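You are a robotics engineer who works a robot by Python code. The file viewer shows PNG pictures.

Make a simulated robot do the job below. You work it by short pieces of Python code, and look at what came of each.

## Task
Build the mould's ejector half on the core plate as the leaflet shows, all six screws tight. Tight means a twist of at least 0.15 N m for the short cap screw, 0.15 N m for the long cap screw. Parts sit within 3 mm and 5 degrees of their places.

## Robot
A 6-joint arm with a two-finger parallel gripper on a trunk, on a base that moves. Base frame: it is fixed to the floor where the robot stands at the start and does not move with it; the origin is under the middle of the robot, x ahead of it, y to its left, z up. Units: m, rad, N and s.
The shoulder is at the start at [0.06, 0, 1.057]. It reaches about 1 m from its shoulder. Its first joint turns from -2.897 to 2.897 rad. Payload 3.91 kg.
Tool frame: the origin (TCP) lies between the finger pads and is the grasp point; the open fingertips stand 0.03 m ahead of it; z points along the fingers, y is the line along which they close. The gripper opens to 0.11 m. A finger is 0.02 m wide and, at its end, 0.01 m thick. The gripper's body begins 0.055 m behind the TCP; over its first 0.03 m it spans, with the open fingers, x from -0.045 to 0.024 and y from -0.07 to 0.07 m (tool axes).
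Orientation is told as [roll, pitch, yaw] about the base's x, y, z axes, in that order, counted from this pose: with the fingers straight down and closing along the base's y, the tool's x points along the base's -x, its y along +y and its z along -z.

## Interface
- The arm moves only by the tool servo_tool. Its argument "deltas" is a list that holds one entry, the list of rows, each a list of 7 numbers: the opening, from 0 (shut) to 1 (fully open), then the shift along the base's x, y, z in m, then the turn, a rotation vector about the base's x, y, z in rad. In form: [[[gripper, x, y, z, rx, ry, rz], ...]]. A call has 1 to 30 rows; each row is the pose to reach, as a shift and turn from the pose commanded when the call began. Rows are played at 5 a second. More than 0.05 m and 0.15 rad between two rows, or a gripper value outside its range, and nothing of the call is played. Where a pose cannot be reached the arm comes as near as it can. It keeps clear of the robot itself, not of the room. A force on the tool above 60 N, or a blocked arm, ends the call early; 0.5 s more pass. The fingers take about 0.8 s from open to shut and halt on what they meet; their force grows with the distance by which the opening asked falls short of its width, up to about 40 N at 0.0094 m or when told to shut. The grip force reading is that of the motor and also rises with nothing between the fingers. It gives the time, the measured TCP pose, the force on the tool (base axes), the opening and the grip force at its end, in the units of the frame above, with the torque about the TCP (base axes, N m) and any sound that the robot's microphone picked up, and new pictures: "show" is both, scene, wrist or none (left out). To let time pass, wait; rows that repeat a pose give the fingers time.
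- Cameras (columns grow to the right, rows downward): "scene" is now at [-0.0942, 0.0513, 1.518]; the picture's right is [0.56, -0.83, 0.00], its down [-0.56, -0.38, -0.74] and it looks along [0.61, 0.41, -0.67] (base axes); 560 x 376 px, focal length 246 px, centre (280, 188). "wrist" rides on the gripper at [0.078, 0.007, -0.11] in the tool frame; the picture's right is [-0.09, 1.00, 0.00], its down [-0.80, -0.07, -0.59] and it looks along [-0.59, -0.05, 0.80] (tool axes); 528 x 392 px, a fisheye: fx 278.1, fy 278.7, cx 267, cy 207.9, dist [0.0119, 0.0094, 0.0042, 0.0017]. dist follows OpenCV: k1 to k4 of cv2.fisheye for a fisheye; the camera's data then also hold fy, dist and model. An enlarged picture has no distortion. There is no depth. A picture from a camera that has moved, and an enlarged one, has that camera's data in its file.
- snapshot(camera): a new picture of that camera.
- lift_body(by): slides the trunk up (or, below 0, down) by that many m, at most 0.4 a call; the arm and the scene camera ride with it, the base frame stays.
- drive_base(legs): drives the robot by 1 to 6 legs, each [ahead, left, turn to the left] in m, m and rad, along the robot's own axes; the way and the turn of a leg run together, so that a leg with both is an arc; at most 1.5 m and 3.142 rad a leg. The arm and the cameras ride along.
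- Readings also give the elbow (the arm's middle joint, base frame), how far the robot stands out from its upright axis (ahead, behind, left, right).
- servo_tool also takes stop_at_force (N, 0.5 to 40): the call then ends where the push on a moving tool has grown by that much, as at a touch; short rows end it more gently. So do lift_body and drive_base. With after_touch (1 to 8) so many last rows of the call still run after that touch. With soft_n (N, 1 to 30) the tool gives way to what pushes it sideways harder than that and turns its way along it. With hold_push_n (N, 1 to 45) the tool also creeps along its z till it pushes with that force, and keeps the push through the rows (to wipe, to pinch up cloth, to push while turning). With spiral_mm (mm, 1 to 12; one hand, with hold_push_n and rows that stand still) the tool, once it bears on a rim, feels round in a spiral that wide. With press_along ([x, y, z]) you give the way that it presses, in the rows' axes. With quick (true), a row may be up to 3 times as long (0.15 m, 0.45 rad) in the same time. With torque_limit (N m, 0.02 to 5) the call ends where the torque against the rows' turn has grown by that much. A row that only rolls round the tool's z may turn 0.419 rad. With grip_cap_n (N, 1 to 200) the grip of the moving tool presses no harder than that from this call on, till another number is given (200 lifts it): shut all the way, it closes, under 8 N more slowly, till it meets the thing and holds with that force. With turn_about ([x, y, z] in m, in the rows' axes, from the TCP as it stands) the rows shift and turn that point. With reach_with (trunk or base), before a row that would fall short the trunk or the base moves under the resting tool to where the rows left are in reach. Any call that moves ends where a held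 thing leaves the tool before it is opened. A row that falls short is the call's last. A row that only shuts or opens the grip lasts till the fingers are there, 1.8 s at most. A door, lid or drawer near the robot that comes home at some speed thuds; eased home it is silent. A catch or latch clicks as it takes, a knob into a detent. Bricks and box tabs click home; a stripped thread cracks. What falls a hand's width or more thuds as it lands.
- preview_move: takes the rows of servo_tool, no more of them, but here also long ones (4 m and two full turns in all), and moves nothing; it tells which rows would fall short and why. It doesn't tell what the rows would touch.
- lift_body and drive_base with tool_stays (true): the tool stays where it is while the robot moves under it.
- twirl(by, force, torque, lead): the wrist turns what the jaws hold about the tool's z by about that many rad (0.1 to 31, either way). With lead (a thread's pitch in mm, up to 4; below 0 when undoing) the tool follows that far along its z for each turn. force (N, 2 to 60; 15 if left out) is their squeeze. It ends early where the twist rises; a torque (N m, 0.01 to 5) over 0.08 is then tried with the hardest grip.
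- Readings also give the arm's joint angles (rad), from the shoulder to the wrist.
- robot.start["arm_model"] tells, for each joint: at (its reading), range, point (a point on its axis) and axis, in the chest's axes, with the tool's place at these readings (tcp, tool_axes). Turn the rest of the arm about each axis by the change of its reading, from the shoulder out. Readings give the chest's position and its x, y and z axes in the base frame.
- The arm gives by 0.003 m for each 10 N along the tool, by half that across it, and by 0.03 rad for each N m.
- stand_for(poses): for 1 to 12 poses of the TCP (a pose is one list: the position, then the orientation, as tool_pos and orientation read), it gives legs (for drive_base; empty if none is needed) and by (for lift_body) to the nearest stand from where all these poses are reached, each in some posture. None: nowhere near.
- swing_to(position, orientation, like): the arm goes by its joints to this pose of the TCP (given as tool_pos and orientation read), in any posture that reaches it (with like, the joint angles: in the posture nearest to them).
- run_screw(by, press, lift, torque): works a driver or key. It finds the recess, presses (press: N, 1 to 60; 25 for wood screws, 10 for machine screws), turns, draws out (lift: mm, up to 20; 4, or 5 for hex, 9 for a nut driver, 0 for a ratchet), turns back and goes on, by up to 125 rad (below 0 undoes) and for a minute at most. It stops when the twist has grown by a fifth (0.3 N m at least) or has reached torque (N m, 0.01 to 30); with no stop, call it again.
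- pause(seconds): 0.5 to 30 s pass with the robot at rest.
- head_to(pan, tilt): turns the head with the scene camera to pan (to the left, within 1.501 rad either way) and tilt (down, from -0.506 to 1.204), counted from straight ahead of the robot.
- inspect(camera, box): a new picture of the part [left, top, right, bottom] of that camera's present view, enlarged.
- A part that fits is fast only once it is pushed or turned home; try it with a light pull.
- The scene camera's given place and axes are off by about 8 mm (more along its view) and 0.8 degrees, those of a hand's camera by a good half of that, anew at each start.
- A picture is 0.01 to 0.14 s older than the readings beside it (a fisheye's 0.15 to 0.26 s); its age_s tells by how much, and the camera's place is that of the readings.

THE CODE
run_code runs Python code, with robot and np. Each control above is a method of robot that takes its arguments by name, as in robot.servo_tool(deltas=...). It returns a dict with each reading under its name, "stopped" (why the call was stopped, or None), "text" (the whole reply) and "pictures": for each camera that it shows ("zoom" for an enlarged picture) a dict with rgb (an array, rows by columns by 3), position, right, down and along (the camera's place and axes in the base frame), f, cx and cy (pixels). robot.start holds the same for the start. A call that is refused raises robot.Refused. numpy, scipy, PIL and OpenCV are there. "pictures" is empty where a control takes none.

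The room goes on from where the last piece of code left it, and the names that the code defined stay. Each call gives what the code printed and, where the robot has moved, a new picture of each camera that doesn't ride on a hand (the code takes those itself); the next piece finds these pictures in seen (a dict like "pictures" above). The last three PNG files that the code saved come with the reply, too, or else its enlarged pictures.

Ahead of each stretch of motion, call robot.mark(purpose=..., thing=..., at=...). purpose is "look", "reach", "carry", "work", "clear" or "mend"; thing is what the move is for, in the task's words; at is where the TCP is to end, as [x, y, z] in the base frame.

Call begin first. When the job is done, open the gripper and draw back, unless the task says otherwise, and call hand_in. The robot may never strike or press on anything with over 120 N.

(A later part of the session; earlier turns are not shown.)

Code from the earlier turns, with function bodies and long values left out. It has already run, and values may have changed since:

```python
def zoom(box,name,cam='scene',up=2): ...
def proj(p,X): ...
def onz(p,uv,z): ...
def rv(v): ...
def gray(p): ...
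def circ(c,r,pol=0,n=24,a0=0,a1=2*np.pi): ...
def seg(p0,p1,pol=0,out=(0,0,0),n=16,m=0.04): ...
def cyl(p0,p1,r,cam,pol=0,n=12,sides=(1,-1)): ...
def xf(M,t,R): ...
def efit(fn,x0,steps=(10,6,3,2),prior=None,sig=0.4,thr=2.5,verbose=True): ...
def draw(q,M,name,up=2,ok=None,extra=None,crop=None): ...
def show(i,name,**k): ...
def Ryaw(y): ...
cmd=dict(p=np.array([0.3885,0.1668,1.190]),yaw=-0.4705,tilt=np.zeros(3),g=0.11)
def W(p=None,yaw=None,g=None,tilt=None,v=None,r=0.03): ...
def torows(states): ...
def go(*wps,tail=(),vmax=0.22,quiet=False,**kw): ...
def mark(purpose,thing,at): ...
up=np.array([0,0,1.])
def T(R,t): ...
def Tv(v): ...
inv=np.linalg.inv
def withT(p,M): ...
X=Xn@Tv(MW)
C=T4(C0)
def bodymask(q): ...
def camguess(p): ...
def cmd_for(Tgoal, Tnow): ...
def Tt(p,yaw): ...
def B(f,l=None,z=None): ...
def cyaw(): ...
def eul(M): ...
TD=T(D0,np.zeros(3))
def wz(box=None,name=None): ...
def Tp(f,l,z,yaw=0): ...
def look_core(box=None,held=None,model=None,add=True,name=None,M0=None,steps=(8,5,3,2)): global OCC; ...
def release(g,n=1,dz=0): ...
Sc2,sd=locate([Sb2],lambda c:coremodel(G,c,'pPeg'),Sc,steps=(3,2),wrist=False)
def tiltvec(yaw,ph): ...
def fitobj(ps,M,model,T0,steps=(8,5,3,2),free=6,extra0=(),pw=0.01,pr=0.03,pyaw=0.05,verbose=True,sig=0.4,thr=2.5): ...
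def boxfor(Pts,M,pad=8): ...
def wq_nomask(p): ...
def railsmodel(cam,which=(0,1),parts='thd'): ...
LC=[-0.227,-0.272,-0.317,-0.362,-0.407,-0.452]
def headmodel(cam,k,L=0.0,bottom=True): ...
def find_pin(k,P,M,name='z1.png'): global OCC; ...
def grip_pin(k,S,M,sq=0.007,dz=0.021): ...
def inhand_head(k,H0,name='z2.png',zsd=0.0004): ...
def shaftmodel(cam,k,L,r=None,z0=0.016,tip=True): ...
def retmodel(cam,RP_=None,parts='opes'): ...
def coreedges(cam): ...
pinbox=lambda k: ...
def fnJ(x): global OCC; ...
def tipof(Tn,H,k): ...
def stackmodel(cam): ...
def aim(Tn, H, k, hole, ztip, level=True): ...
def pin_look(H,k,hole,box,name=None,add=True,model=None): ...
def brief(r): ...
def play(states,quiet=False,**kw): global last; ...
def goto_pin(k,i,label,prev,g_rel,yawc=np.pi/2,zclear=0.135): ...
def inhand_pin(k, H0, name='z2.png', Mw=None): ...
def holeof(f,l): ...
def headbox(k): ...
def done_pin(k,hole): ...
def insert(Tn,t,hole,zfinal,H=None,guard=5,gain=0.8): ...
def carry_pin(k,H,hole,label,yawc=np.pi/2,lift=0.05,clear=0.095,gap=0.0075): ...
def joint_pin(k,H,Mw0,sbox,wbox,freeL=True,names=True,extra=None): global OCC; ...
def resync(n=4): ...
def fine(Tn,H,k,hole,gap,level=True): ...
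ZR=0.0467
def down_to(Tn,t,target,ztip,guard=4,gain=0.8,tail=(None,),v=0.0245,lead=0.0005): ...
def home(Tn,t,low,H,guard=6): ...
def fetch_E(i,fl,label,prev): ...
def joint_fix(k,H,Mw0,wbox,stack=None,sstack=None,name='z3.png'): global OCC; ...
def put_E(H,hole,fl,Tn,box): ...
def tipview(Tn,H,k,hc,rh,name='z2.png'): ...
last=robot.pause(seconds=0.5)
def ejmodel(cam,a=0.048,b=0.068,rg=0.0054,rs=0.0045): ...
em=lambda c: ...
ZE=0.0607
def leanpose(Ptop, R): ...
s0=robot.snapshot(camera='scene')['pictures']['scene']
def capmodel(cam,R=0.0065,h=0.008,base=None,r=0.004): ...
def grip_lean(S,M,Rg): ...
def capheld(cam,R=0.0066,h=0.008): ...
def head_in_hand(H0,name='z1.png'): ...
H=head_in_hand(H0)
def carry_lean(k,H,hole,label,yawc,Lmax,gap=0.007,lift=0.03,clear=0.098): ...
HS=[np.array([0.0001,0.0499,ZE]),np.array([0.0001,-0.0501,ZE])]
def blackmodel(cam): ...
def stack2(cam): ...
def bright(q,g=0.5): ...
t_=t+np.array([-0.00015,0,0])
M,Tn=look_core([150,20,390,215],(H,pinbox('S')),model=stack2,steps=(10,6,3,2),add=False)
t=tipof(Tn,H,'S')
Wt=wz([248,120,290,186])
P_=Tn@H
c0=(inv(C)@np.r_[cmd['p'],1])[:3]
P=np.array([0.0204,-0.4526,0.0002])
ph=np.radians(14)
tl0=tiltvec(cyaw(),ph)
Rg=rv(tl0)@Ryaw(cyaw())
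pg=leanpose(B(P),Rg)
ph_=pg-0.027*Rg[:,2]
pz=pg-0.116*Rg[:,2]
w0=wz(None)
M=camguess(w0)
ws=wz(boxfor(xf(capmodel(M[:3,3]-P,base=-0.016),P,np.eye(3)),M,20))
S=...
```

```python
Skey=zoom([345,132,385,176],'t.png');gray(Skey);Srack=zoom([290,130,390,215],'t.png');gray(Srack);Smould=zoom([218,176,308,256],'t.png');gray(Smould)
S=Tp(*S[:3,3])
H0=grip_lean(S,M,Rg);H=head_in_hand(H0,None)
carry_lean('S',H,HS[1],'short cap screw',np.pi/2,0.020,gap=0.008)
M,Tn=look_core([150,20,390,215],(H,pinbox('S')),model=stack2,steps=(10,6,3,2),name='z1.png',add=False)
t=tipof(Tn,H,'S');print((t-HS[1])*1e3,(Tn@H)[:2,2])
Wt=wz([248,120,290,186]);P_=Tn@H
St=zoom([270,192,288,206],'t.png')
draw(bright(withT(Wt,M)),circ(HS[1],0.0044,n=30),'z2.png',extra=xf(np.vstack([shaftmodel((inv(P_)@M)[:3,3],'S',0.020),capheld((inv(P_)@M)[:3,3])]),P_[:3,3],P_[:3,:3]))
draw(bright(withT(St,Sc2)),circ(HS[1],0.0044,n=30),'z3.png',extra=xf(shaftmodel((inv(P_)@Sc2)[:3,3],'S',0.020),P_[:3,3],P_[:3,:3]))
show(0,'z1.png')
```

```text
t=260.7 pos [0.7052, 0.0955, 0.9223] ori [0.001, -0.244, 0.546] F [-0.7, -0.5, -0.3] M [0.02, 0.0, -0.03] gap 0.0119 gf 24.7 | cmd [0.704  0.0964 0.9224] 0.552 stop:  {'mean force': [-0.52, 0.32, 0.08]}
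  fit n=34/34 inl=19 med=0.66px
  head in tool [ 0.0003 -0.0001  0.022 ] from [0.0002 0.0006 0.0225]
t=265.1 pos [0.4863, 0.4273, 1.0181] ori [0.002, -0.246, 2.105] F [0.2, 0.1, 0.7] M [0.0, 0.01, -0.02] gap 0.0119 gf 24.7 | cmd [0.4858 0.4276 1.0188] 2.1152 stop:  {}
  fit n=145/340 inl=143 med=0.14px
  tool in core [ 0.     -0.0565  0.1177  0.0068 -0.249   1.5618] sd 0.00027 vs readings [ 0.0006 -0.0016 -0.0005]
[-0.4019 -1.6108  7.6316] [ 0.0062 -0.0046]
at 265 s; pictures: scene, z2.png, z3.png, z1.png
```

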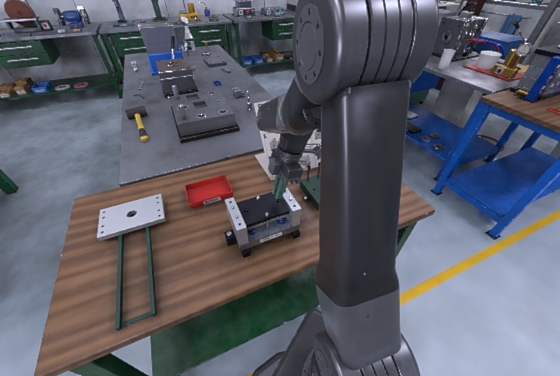

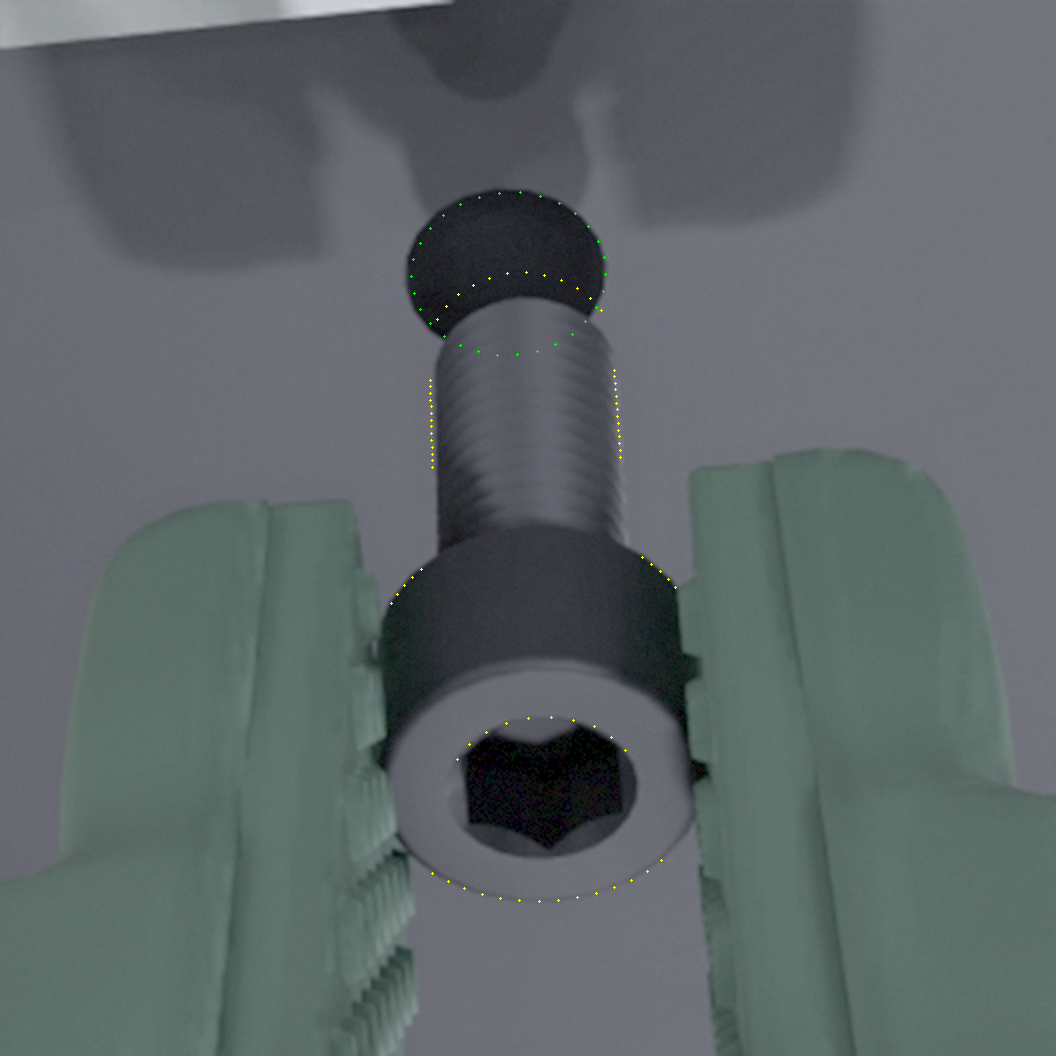

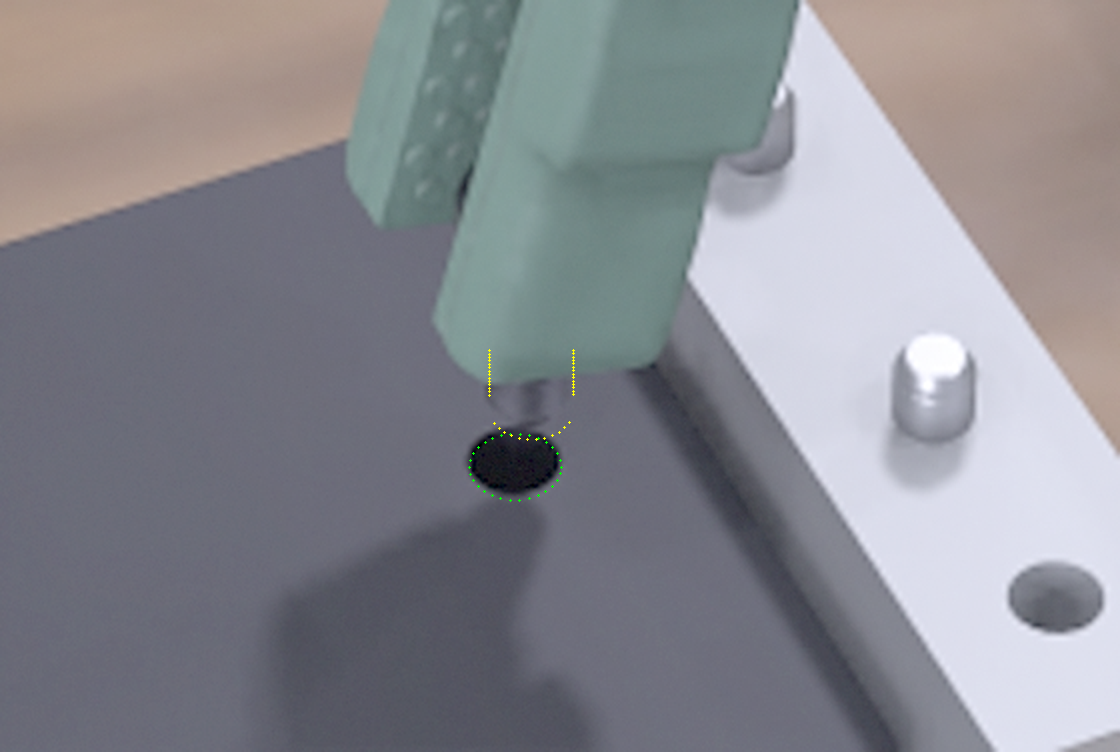

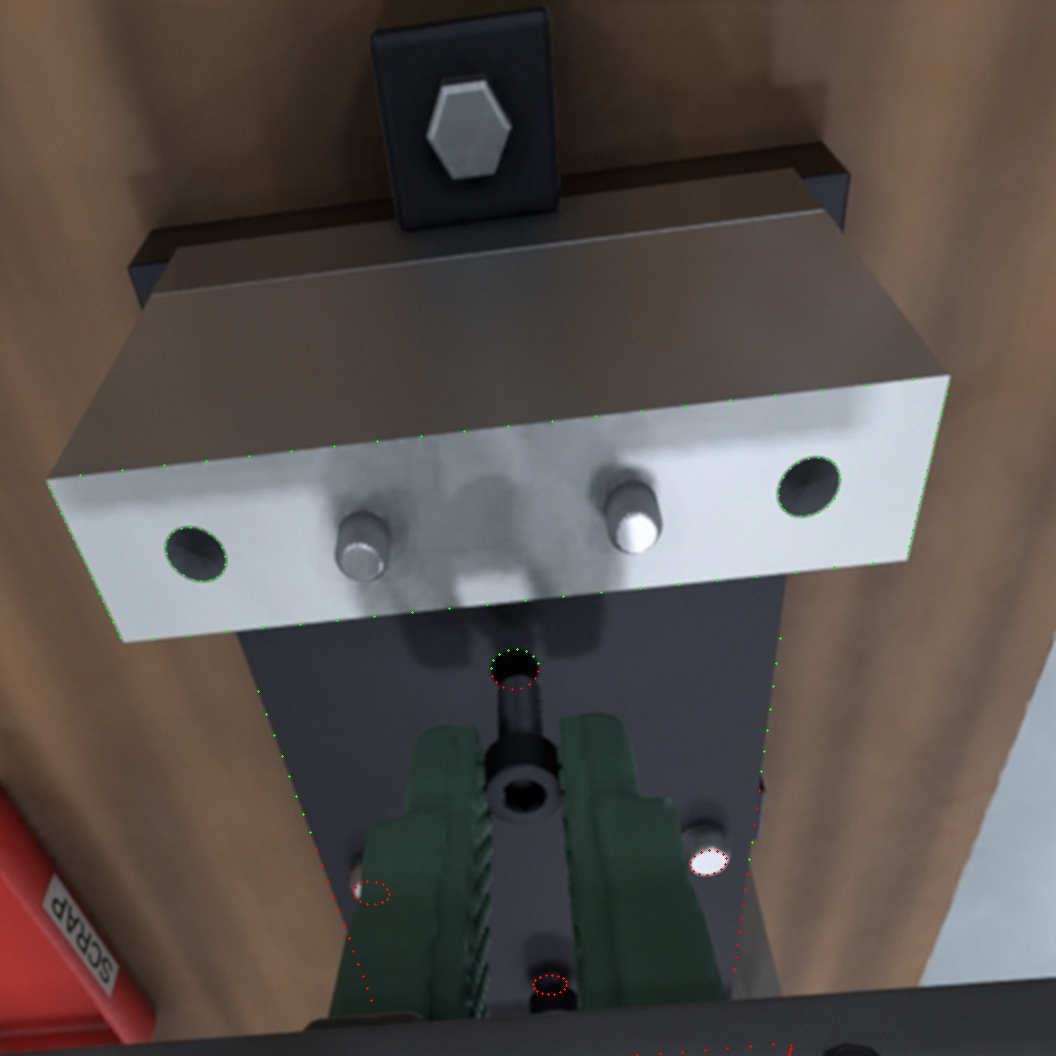

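```python
t_=t+np.array([-0.0004,0.0001,0])
r=down_to(Tn,t_,HS[1],ZE-0.004,guard=5,gain=0.9)
M,Tn=look_core([150,20,390,215],(H,pinbox('S')),model=stack2,steps=(10,6,3,2),add=False)
t=tipof(Tn,H,'S');print((t-HS[1])*1e3,(Tn@H)[:2,2])
if not r['stopped'] and t[2]<ZE-0.003 and np.linalg.norm((t-HS[1])[:2])<0.0012:
    r=down_to(Tn,t+np.array([-0.00015,0,0]),HS[1],ZR+0.0005,guard=4,gain=0.9,v=0.02)
    M,Tn=look_core([150,20,390,215],(H,pinbox('S')),model=stack2,steps=(10,6,3,2),add=False)
    t=tipof(Tn,H,'S');print((t-HS[1])*1e3,t[2],(Tn@H)[:2,2])
Wt=wz([248,120,290,186]);P_=Tn@H
draw(bright(withT(Wt,M)),circ(HS[1],0.0044,n=30),'z2.png',extra=xf(np.vstack([capheld((inv(P_)@M)[:3,3])]),P_[:3,3],P_[:3,:3]))
```

```text
t=266.5 pos [0.4855, 0.4278, 1.0064] ori [0.002, -0.246, 2.105] F [0.2, 0.7, -0.1] M [0.01, -0.02, -0.01] gap 0.0119 gf 25.2 | cmd [0.4857 0.4291 1.0072] 2.1152 stop:  {}
  fit n=141/340 inl=141 med=0.14px
  tool in core [ 0.0007 -0.0557  0.1061  0.0075 -0.2496  1.5614] sd 0.00022 vs readings [ 0.0018 -0.0017 -0.0007]
[ 0.2362 -0.7889 -3.9439] [ 0.0068 -0.0052]
t=267.8 pos [0.4866, 0.4286, 0.9978] ori [0.004, -0.246, 2.105] F [-0.1, -0.3, -0.2] M [-0.01, 0.0, 0.0] gap 0.0119 gf 24.4 | cmd [0.4853 0.4297 0.9976] 2.1152 stop:  {}
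  fit n=138/340 inl=132 med=0.14px
  tool in core [ 0.0013 -0.0549  0.0966  0.0077 -0.2489  1.5617] sd 0.00022 vs readings [ 0.0007 -0.0004 -0.0001]
[  0.8627  -0.0074 -13.5135] 0.047186481832312006 [ 0.0071 -0.0046]
at 268 s; pictures: scene, z2.png
```

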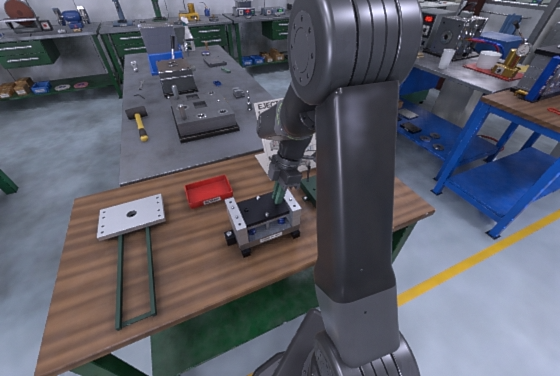

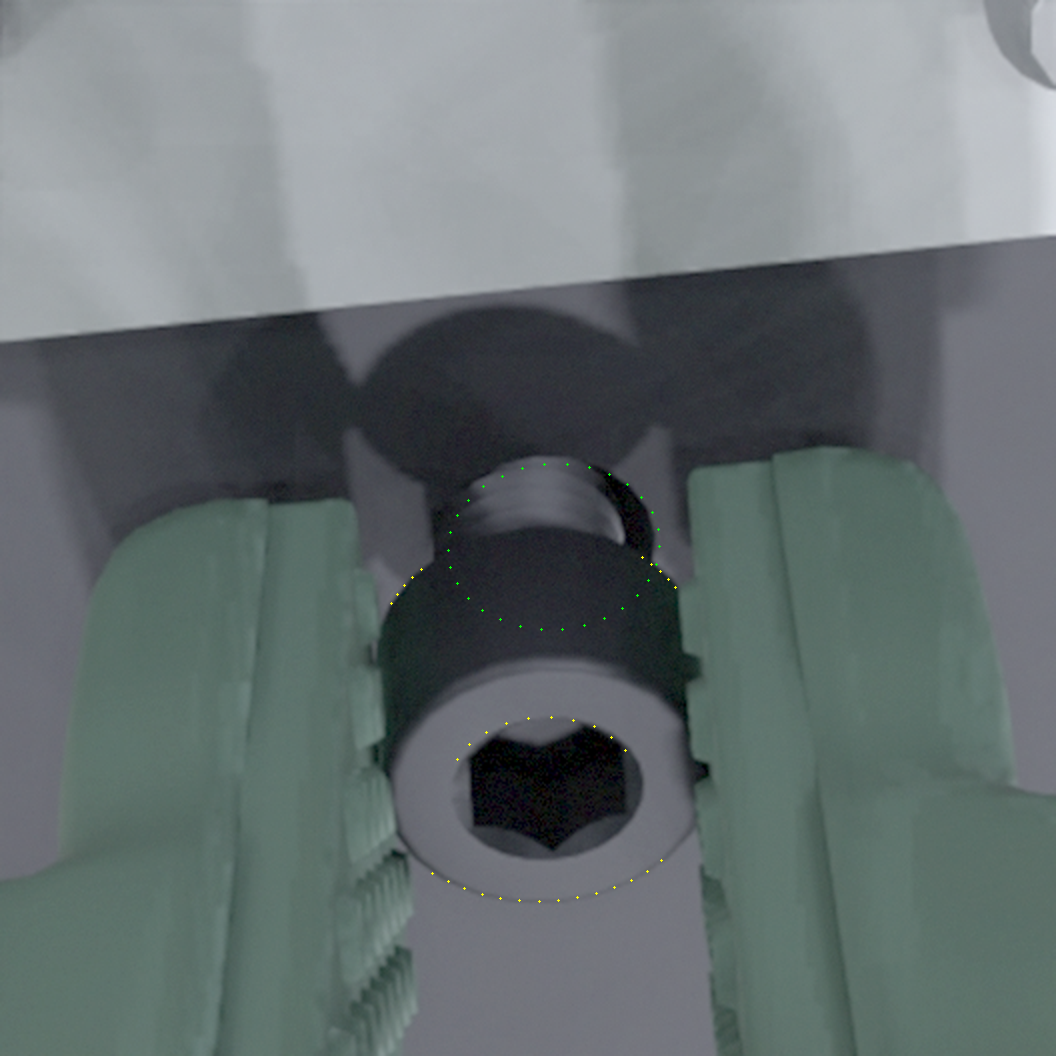

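```python
draw(bright(withT(Skey,Sc2),0.7),None,'z1.png')
q=withT(Skey,Sc2)
print(Skey['rgb'].shape,Skey['f'])
print(proj(q,np.array([[0.106,-0.4456,-0.016],[0.106,-0.4456,0.085],[0.06,-0.4447,0.095],[0.15,-0.4447,0.095]]))*2)
draw(withT(Srack,Sc2),np.vstack([circ((f,l,-0.016),0.0035) for f in (0.0203,0.0703) for l in LC]+[circ((0.12,l,0.058),0.0065) for l in LC[:4]]),'z2.png')
zoom([345,132,385,176],'z3.png');
```

```text
(376, 560, 3) 2104.5
[[415.9828 632.1477]
 [512.4616 273.5668]
 [656.7365 345.911 ]
 [396.4528 137.6813]]
at 268 s; pictures: z1.png, z2.png, z3.png
```

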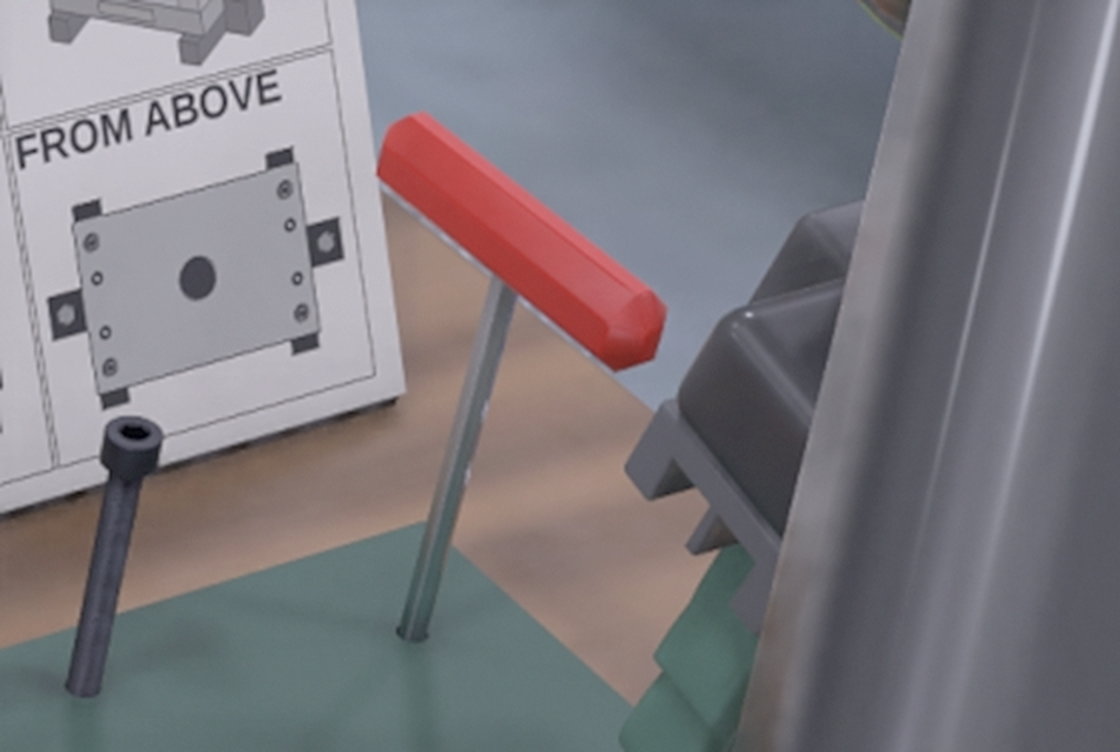

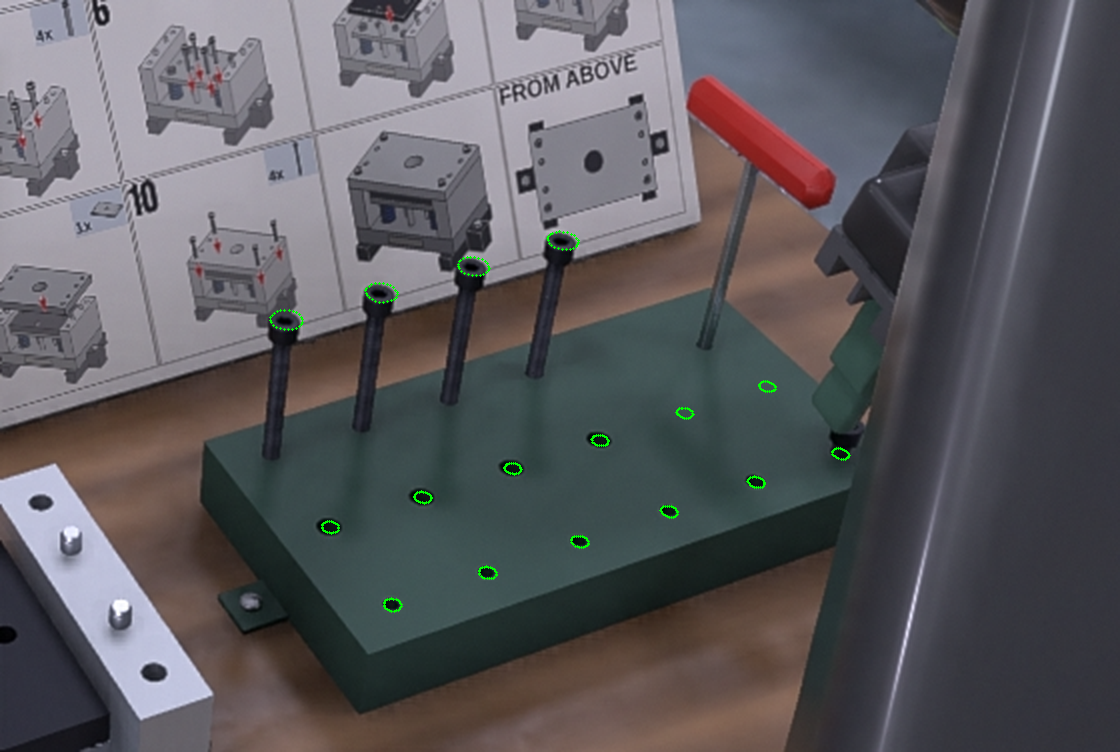

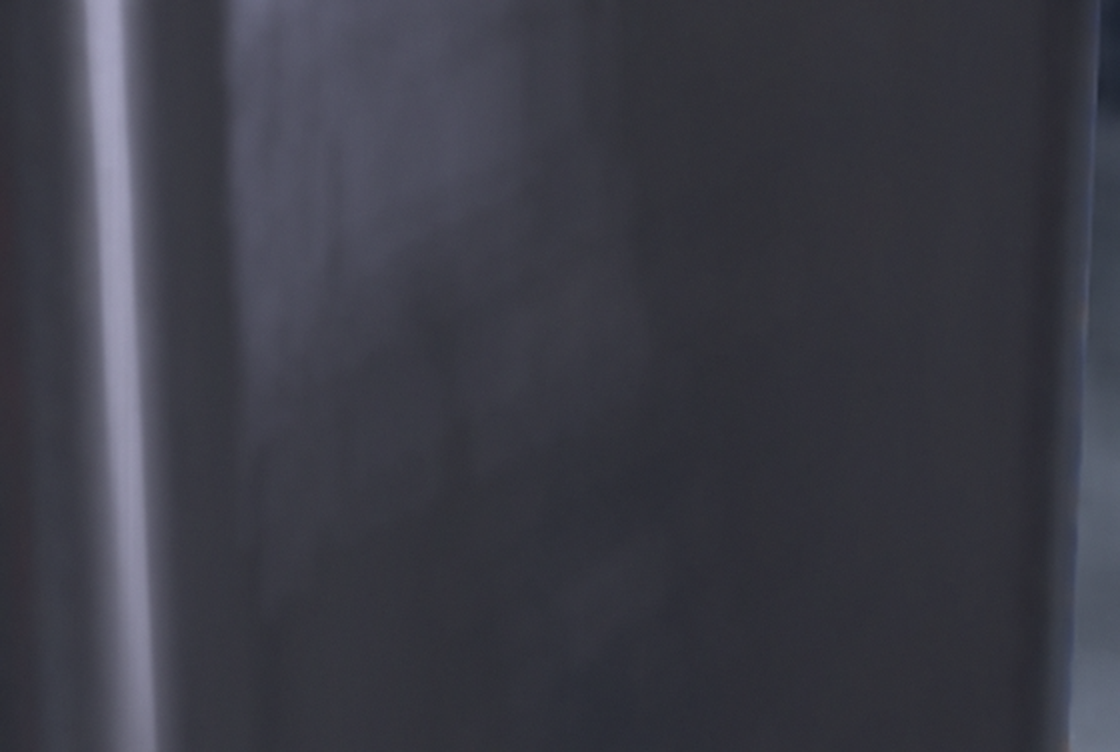

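```python
from scipy.spatial import ConvexHull
def keyverts(a=0.045,w=0.009,c=0.004,k=0.7):
    an=np.pi/8+np.arange(8)*np.pi/4;r=w/np.cos(np.pi/8);V=[]
    for x_,s in ((-a,k),(-a+c,1),(a-c,1),(a,k)):V+=[(x_,s*r*np.cos(t_),s*r*np.sin(t_)) for t_ in an]
    return np.array(V)
def keysil(cam):
    V=keyverts();d=-np.array(cam)/np.linalg.norm(cam);e1=np.cross(d,[0.3,0.5,0.8]);e1/=np.linalg.norm(e1);e2=np.cross(d,e1)
    W_=V-cam;uv=np.c_[W_@e1,W_@e2]/(W_@d)[:,None];h=ConvexHull(uv).vertices;return [(h[i],h[(i+1)%len(h)]) for i in range(len(h))]
def keymodel(cam,E,pars=(),Ls=0.10,z0=0.016,tip=False,rs=0.0032):
    V=keyverts(*pars);V0=keyverts();o=[]
    for i,j in E:
        n=int(np.clip(np.linalg.norm(V0[i]-V0[j])/0.002,2,24));m=(V[i]+V[j])/2;o.append(seg(V[i],V[j],0,m*[0.0,1,1]+1e-9,n,0.2 if n<6 else 0.04))
    if Ls>0:o.append(cyl((0,0,-z0),(0,0,-Ls),rs,cam,0,20))
    return np.vstack(o)
# scene camera pose for that moment, from the mould and the rack holes
def rackholes(cam): return np.vstack([circ((0.0203,l-0.0002,-0.016),0.0033,0,12) for l in LC[:4]]+[circ((0.0703,l-0.0002,-0.016),0.0053,0,12) for l in LC[:4]])
def fn(x):
    M_=Sc2@Tv(x[:6]);return [(withT(Smould,M_),np.vstack([railsmodel(M_[:3,3],parts='thv'),blackmodel(0)])),(withT(Srack,M_),rackholes(0))]
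x=efit(fn,np.zeros(6),steps=(4,3,2),prior=lambda x:np.r_[x[:3]/0.002,x[3:6]/0.003],thr=1.5);Sk=Sc2@Tv(x);print(x)
K0=Tp(0.106,-0.4456,0.096);E=keysil((inv(K0)@Sk)[:3,3])
def fn(x):
    K=K0@Tv(x[:6]);cam=(inv(K)@Sk)[:3,3]
    return [(withT(Skey,Sk),np.vstack([xf(keymodel(cam,E,x[6:10],0.108,0.02),K[:3,3],K[:3,:3])]))]
def pri(x):
    K=K0@Tv(x[:6]);b=(K@[0,0,-0.112,1])[:3];return np.r_[(b[:2]-[0.106,-0.4456])/0.0007,x[3:5]/0.004,x[5]/0.05,(x[8]-0.004)/0.002,(x[9]-0.7)/0.2]
x=efit(fn,np.r_[np.zeros(6),0.045,0.009,0.004,0.7],steps=(10,6,3,2),prior=pri,thr=1.5);K=K0@Tv(x[:6]);KP=x[6:10].copy();print(eul(K),KP,efit.sd);show(0,'z1.png')
print(onz(withT(Skey,Sk),(413/2,634/2),-0.016))
```

```text
fit n=482/516 inl=471 med=0.22px
[ 0.0019 -0.0013  0.001  -0.0018 -0.0008 -0.0002]
  fit n=108/114 inl=101 med=0.11px
[ 0.1062 -0.4455  0.0934 -0.0008  0.0011 -0.0018] [0.0406 0.0085 0.0035 0.9798] [0.0006 0.0006 0.0005 0.0028 0.0029 0.0037 0.0003 0.     0.0006 0.0231]
[ 0.1047 -0.4446 -0.016 ]
at 268 s; pictures: z1.png
```

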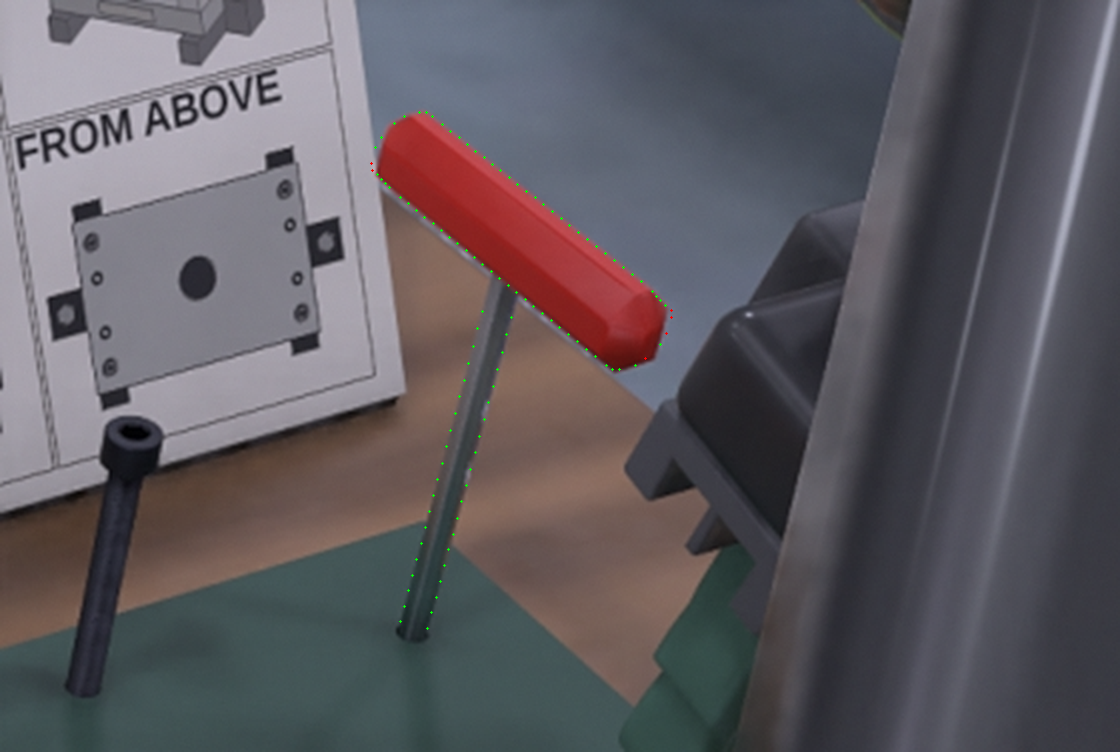

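```python
def prev(poses):
    rows=torows([np.r_[p,yw,np.zeros(3),0.03] for p,yw in poses]);r=robot.preview_move(deltas=[rows]);print(r['text'][:900])
Kc=K[:3,3]
prev([(B(0,-0.06,0.145),cyaw()+np.pi/2),(B(Kc[0],Kc[1],0.15),cyaw()),(B(Kc),cyaw()),(B(Kc)+0.06*up,cyaw()),(B(0.04,-0.3,0.23),cyaw()),(B(0,-0.05,0.23),cyaw()),(B(0,-0.05,0.20),cyaw()+1.5),(B(0,-0.05,0.20),cyaw()-1.4)])
print(last['joint angles'],last["joints allow a turn about the tool's z of"])
```

```text
every row is in reach
[-0.908, 0.571, 0.0, 1.559, 0.284, 1.056, -1.81] [4.712, -1.047]
at 268 s; pictures: scene
```

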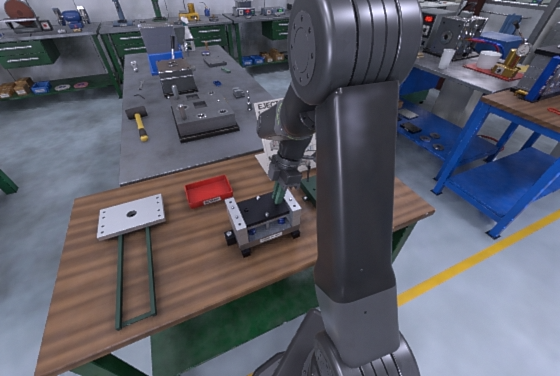

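```python
q=withT(s0,Sk);print('leaflet foot',onz(q,(271,179.5),-0.052),onz(q,(356,156),-0.052))
c0=(inv(C)@np.r_[cmd['p'],1])[:3]
mark('clear','short cap screw',B(c0[0],c0[1]-0.006,0.14));release(0.022)
mark('reach','hex key',B(Kc))
go(W(B(c0[0],c0[1]-0.004,0.150),r=0.028),W(B(Kc[0]-0.002,Kc[1]+0.006,0.162),cyaw(),0.034,np.zeros(3),r=0.015),W(B(Kc[0],Kc[1],0.142)),tail=(None,None))
w0=wz(None,'z1.png');M=camguess(w0);print(eul(M@inv(X)@TD))
wk=wz(boxfor(keyverts(*KP)+Kc,M,14));draw(withT(wk,M),None,'z2.png',extra=keyverts(*KP)+Kc)
zoom([232,186,292,226],'z3.png');
```

```text
leaflet foot [ 0.2255 -0.1195 -0.052 ] [ 0.2177 -0.5363 -0.052 ]
t=272.7 pos [0.7809, 0.1474, 1.0397] ori [0.006, 0.003, 0.535] F [-1.1, 0.3, -0.6] M [0.0, 0.01, 0.02] gap 0.0343 gf 0.1 | cmd [0.7792 0.1487 1.0427] 0.5444 stop:  {'mean force': [0.12, 0.27, -0.13]}
[ 0.1068 -0.4467  0.1399  0.007   0.0039 -0.0082]
at 273 s; pictures: scene, z1.png, z2.png, z3.png
```

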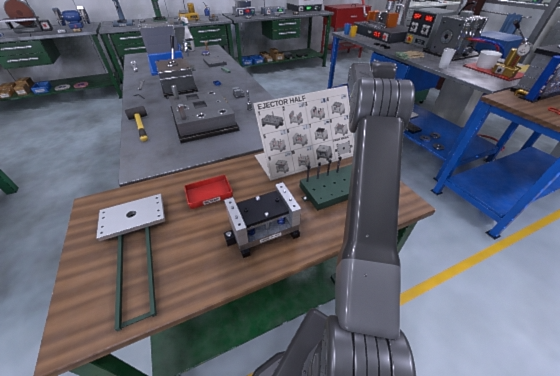

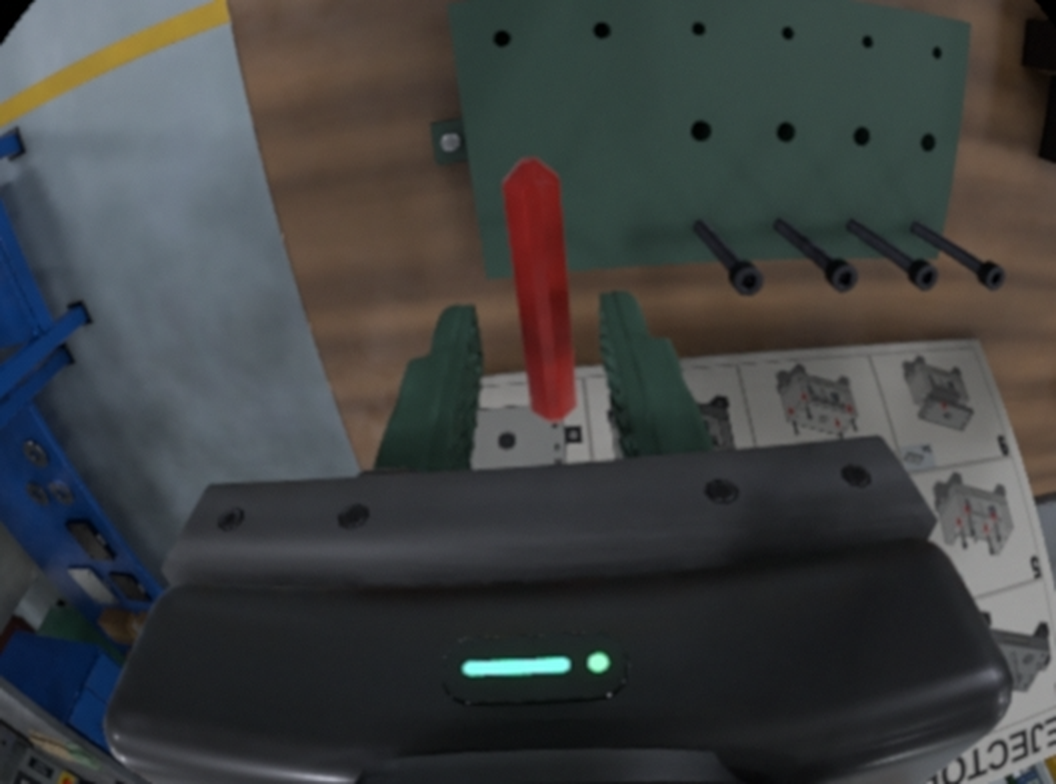

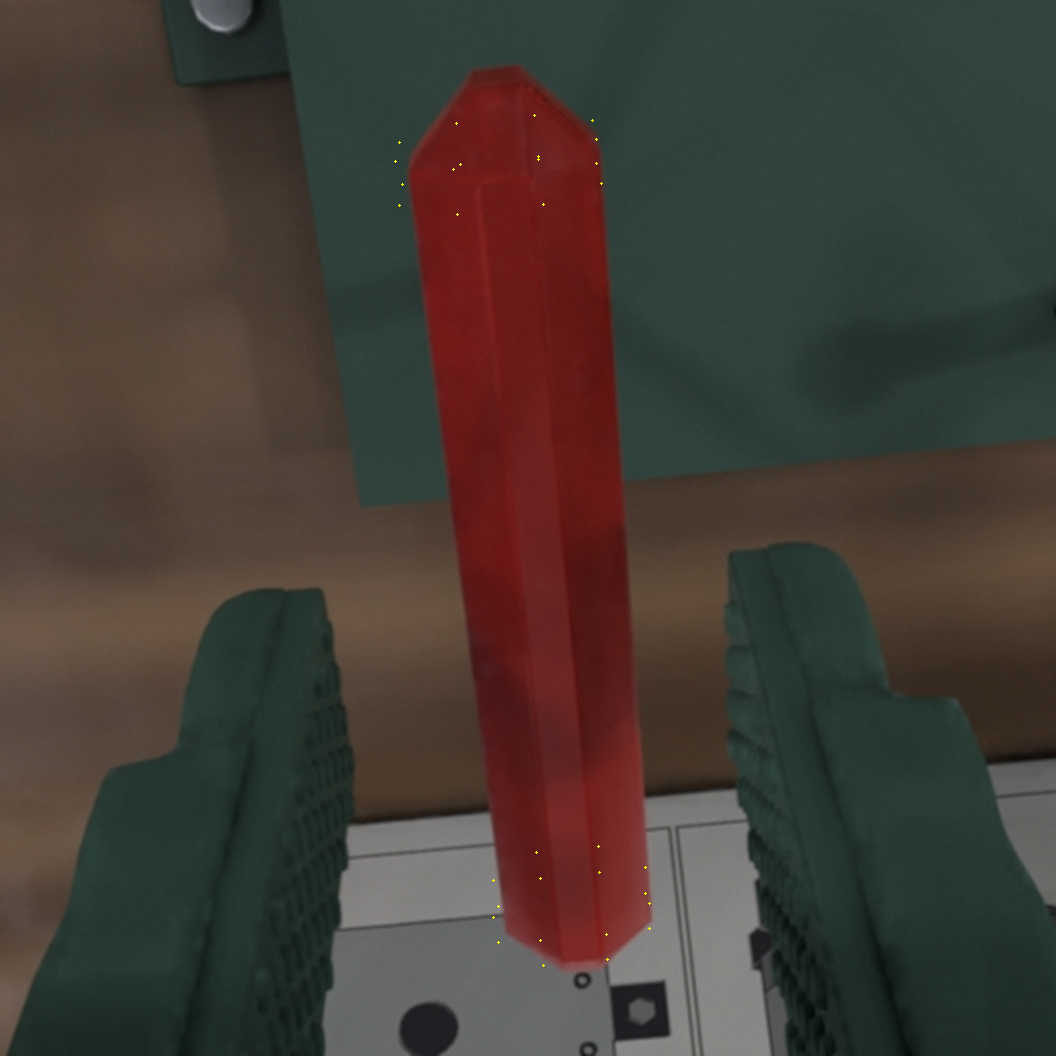

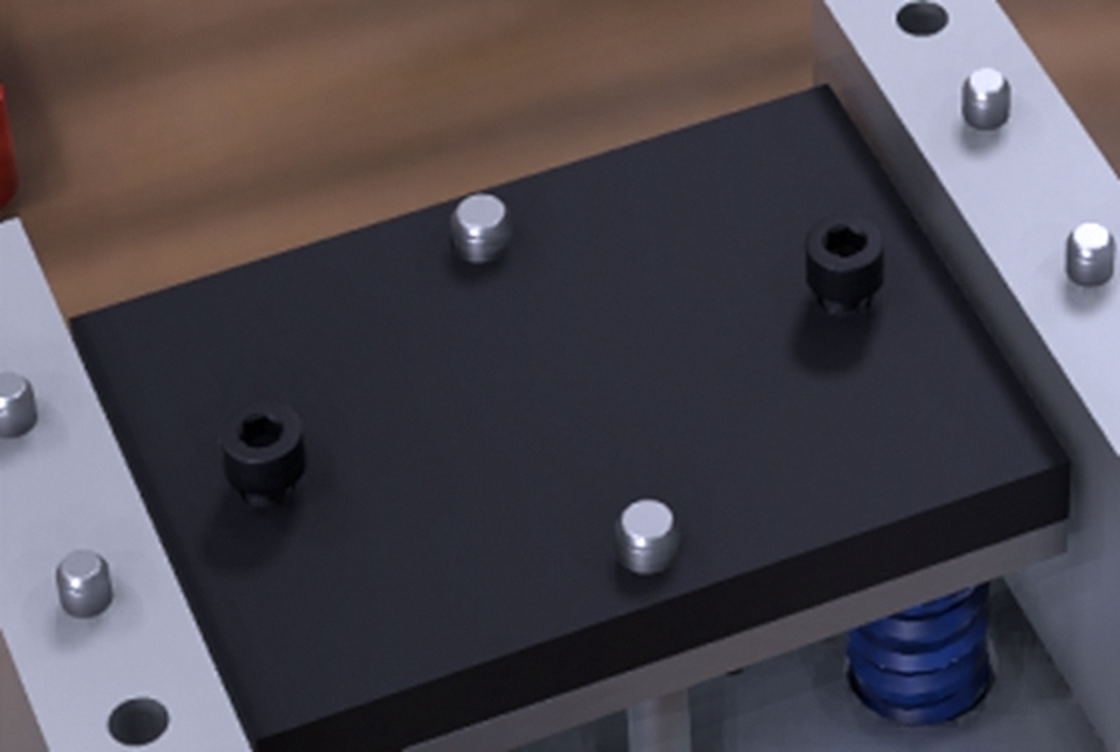

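```python
import itertools
def keyverts(a=0.045,w=0.008,h=0.010,c=0.0057):
    V=[]
    for s in itertools.product((1,-1),repeat=3):
        for d in ((a,w-c,h-c),(a-c,w,h-c),(a-c,w-c,h)):V.append(np.array(d)*s)
    return np.array(V)
def keyridges(pars):
    a,w,h,c=pars
    return np.vstack([seg((-(a-c),s*(w-c),h),(a-c,s*(w-c),h),0,(0,s,0),16) for s in (1,-1)])
def rackholes(cam): return np.vstack([circ((0.0203,l-0.0002,-0.016),0.0033,0,12) for l in LC[:4]]+[circ((0.0203,l-0.0002,-0.016),0.0043,0,12) for l in LC[4:]]+[circ((0.0703,l-0.0002,-0.016),0.0053,0,12) for l in LC[:4]])
OCC=[];wr=[wz([235,0,365,90]),wz([365,0,495,90])]
K0=Tp(0.106,-0.4452,0.0945);Es=keysil((inv(K0)@Sk)[:3,3]);Ew=keysil((inv(K0)@M)[:3,3])
def fn(x):
    K=K0@Tv(x[:6]);Mw=M@Tv(x[10:16]);cs=(inv(K)@Sk)[:3,3];cw=(inv(K)@Mw)[:3,3]
    return [(withT(Skey,Sk),xf(keymodel(cs,Es,x[6:10],0.108,0.02),K[:3,3],K[:3,:3])),(withT(wq_nomask(wk),Mw),xf(keymodel(cw,Ew,x[6:10],0),K[:3,3],K[:3,:3]))]+[(withT(wq_nomask(w_),Mw),rackholes(0)) for w_ in wr]
def pri(x):
    K=K0@Tv(x[:6]);b=(K@[0,0,-0.11,1])[:3];return np.r_[(b[:2]-[0.1055,-0.445])/0.001,x[3:5]/0.005,x[5]/0.05,(x[6:10]-[0.045,0.008,0.01,0.0057])/0.002,x[10:13]/0.0015,x[13:16]/0.003]
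x=efit(fn,np.r_[np.zeros(6),0.045,0.008,0.01,0.0057,np.zeros(6)],steps=(12,8,5,3,2),prior=pri,thr=1.0);K=K0@Tv(x[:6]);KP=x[6:10].copy();Mk=M@Tv(x[10:16])
print(eul(K),KP,efit.sd,x[10:]);show(0,'z1.png');show(1,'z2.png');show(2,'z3.png');print(eul(Mk@inv(X)@TD))
```

```text
fit n=319/440 inl=294 med=0.15px
[ 0.1053 -0.4446  0.0941 -0.0011 -0.0008  0.0014] [0.0448 0.008  0.0098 0.0059] [0.0001 0.0001 0.0001 0.0014 0.0012 0.0005 0.0001 0.     0.0001 0.0001 0.0001 0.0002 0.0002 0.0008 0.0005 0.0003] [ 0.0001 -0.0001  0.0006  0.002   0.0005 -0.0002]
[ 0.1069 -0.4465  0.1392  0.0074  0.0059 -0.0078]
at 273 s; pictures: z1.png, z2.png, z3.png
```

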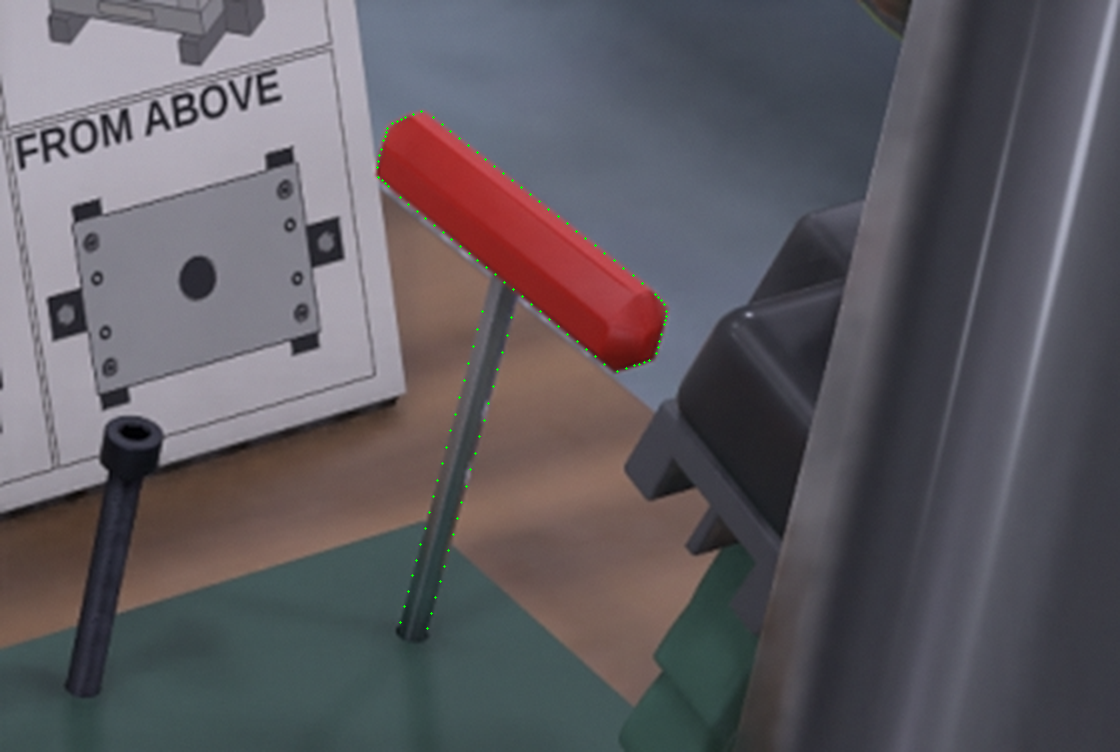

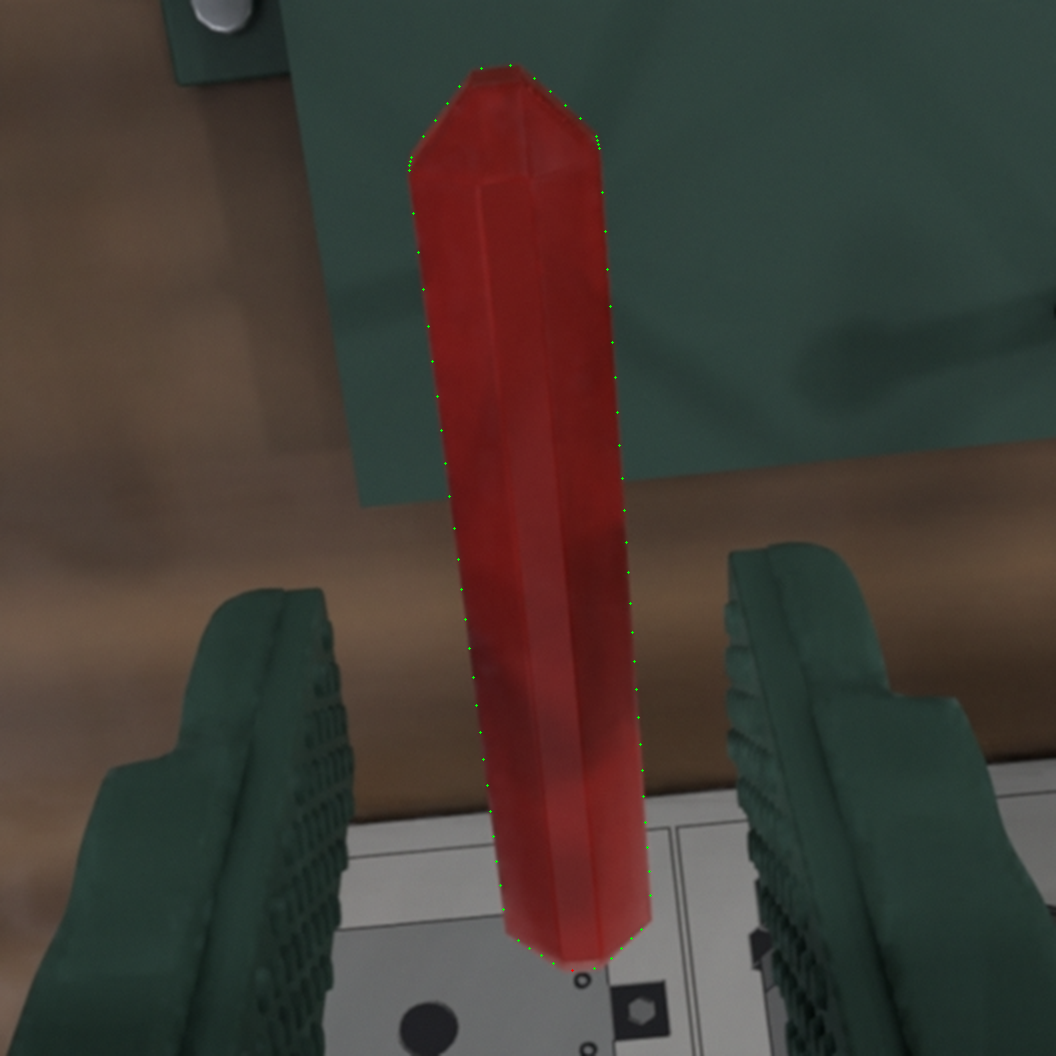

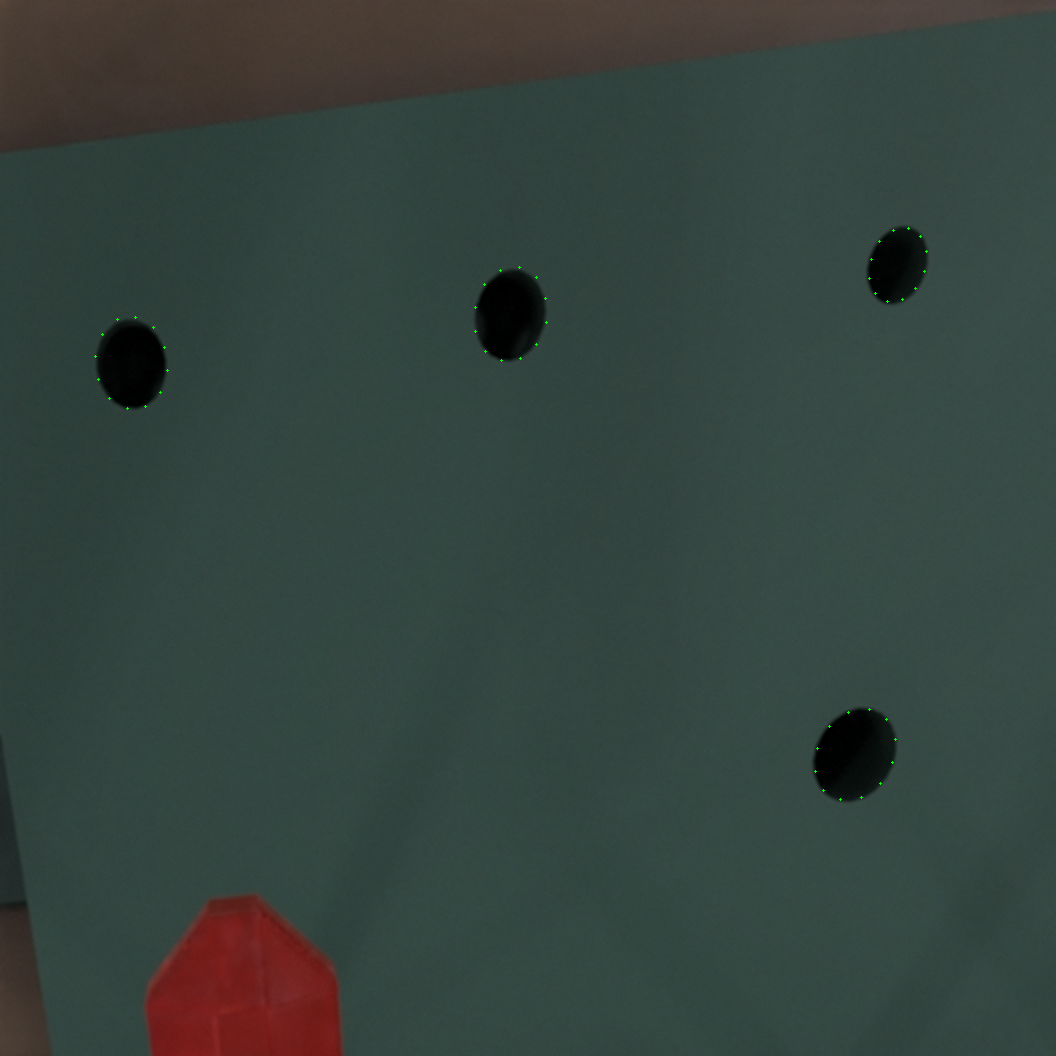

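```python
KH=K.copy();KH[:3,:3]=np.eye(3)   # the key's place in the rack
def key_in_cam(Kc_,name=None,steps=(14,8,5,3,2),pw=0.003,pr=0.01):
    # Kc_: guess of the key in the tool frame; returns the fitted one
    cam=(inv(Kc_)@X)[:3,3];E=keysil(cam);V=keyverts(*KP)@Kc_[:3,:3].T+Kc_[:3,3]
    w_=wz(boxfor(V,X,12));q=withT(w_,X)
    bm=bodymask(q);q['mask']=bm
    def fn(x):
        P_=Kc_@Tv(x);return [(q,xf(np.vstack([keymodel(cam,E,KP,0),keyridges(KP)]),P_[:3,3],P_[:3,:3]))]
    x=efit(fn,np.zeros(6),steps=steps,prior=lambda x:np.r_[x[:3]/pw,x[3:6]/pr],thr=1.0)
    if name:show(0,name)
    return Kc_@Tv(x)
p,yw,tl=cmd_for(Tt(KH[:3,3],0),Mk@inv(X))
go(W(p+0.008*up,yw,0.028,tl),vmax=0.1,tail=(None,None))
w0=wz();M=camguess(w0);wr=[wz([235,0,365,90]),wz([365,0,495,90])]
Kt=key_in_cam(X@inv(M)@KH,'z1.png');print(eul(TD@Kt),efit.sd,eul(M@inv(X)@TD))
```

```text
t=274.0 pos [0.778, 0.1479, 1.0046] ori [0.005, 0.002, 0.545] F [0.5, 0.4, -0.3] M [0.01, 0.0, 0.0] gap 0.0281 gf 0.1 | cmd [0.7768 0.1494 1.0057] 0.5522 stop:  {'mean force': [0.23, -0.08, 0.15]}
  fit n=77/112 inl=71 med=0.09px
[ 0.0001 -0.0002 -0.0097 -0.0065  0.0101 -0.0005] [0.     0.     0.0002 0.0026 0.0068 0.0006] [ 0.1048 -0.4449  0.1043  0.0053  0.0017  0.0004]
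at 274 s; pictures: scene, z1.png
```

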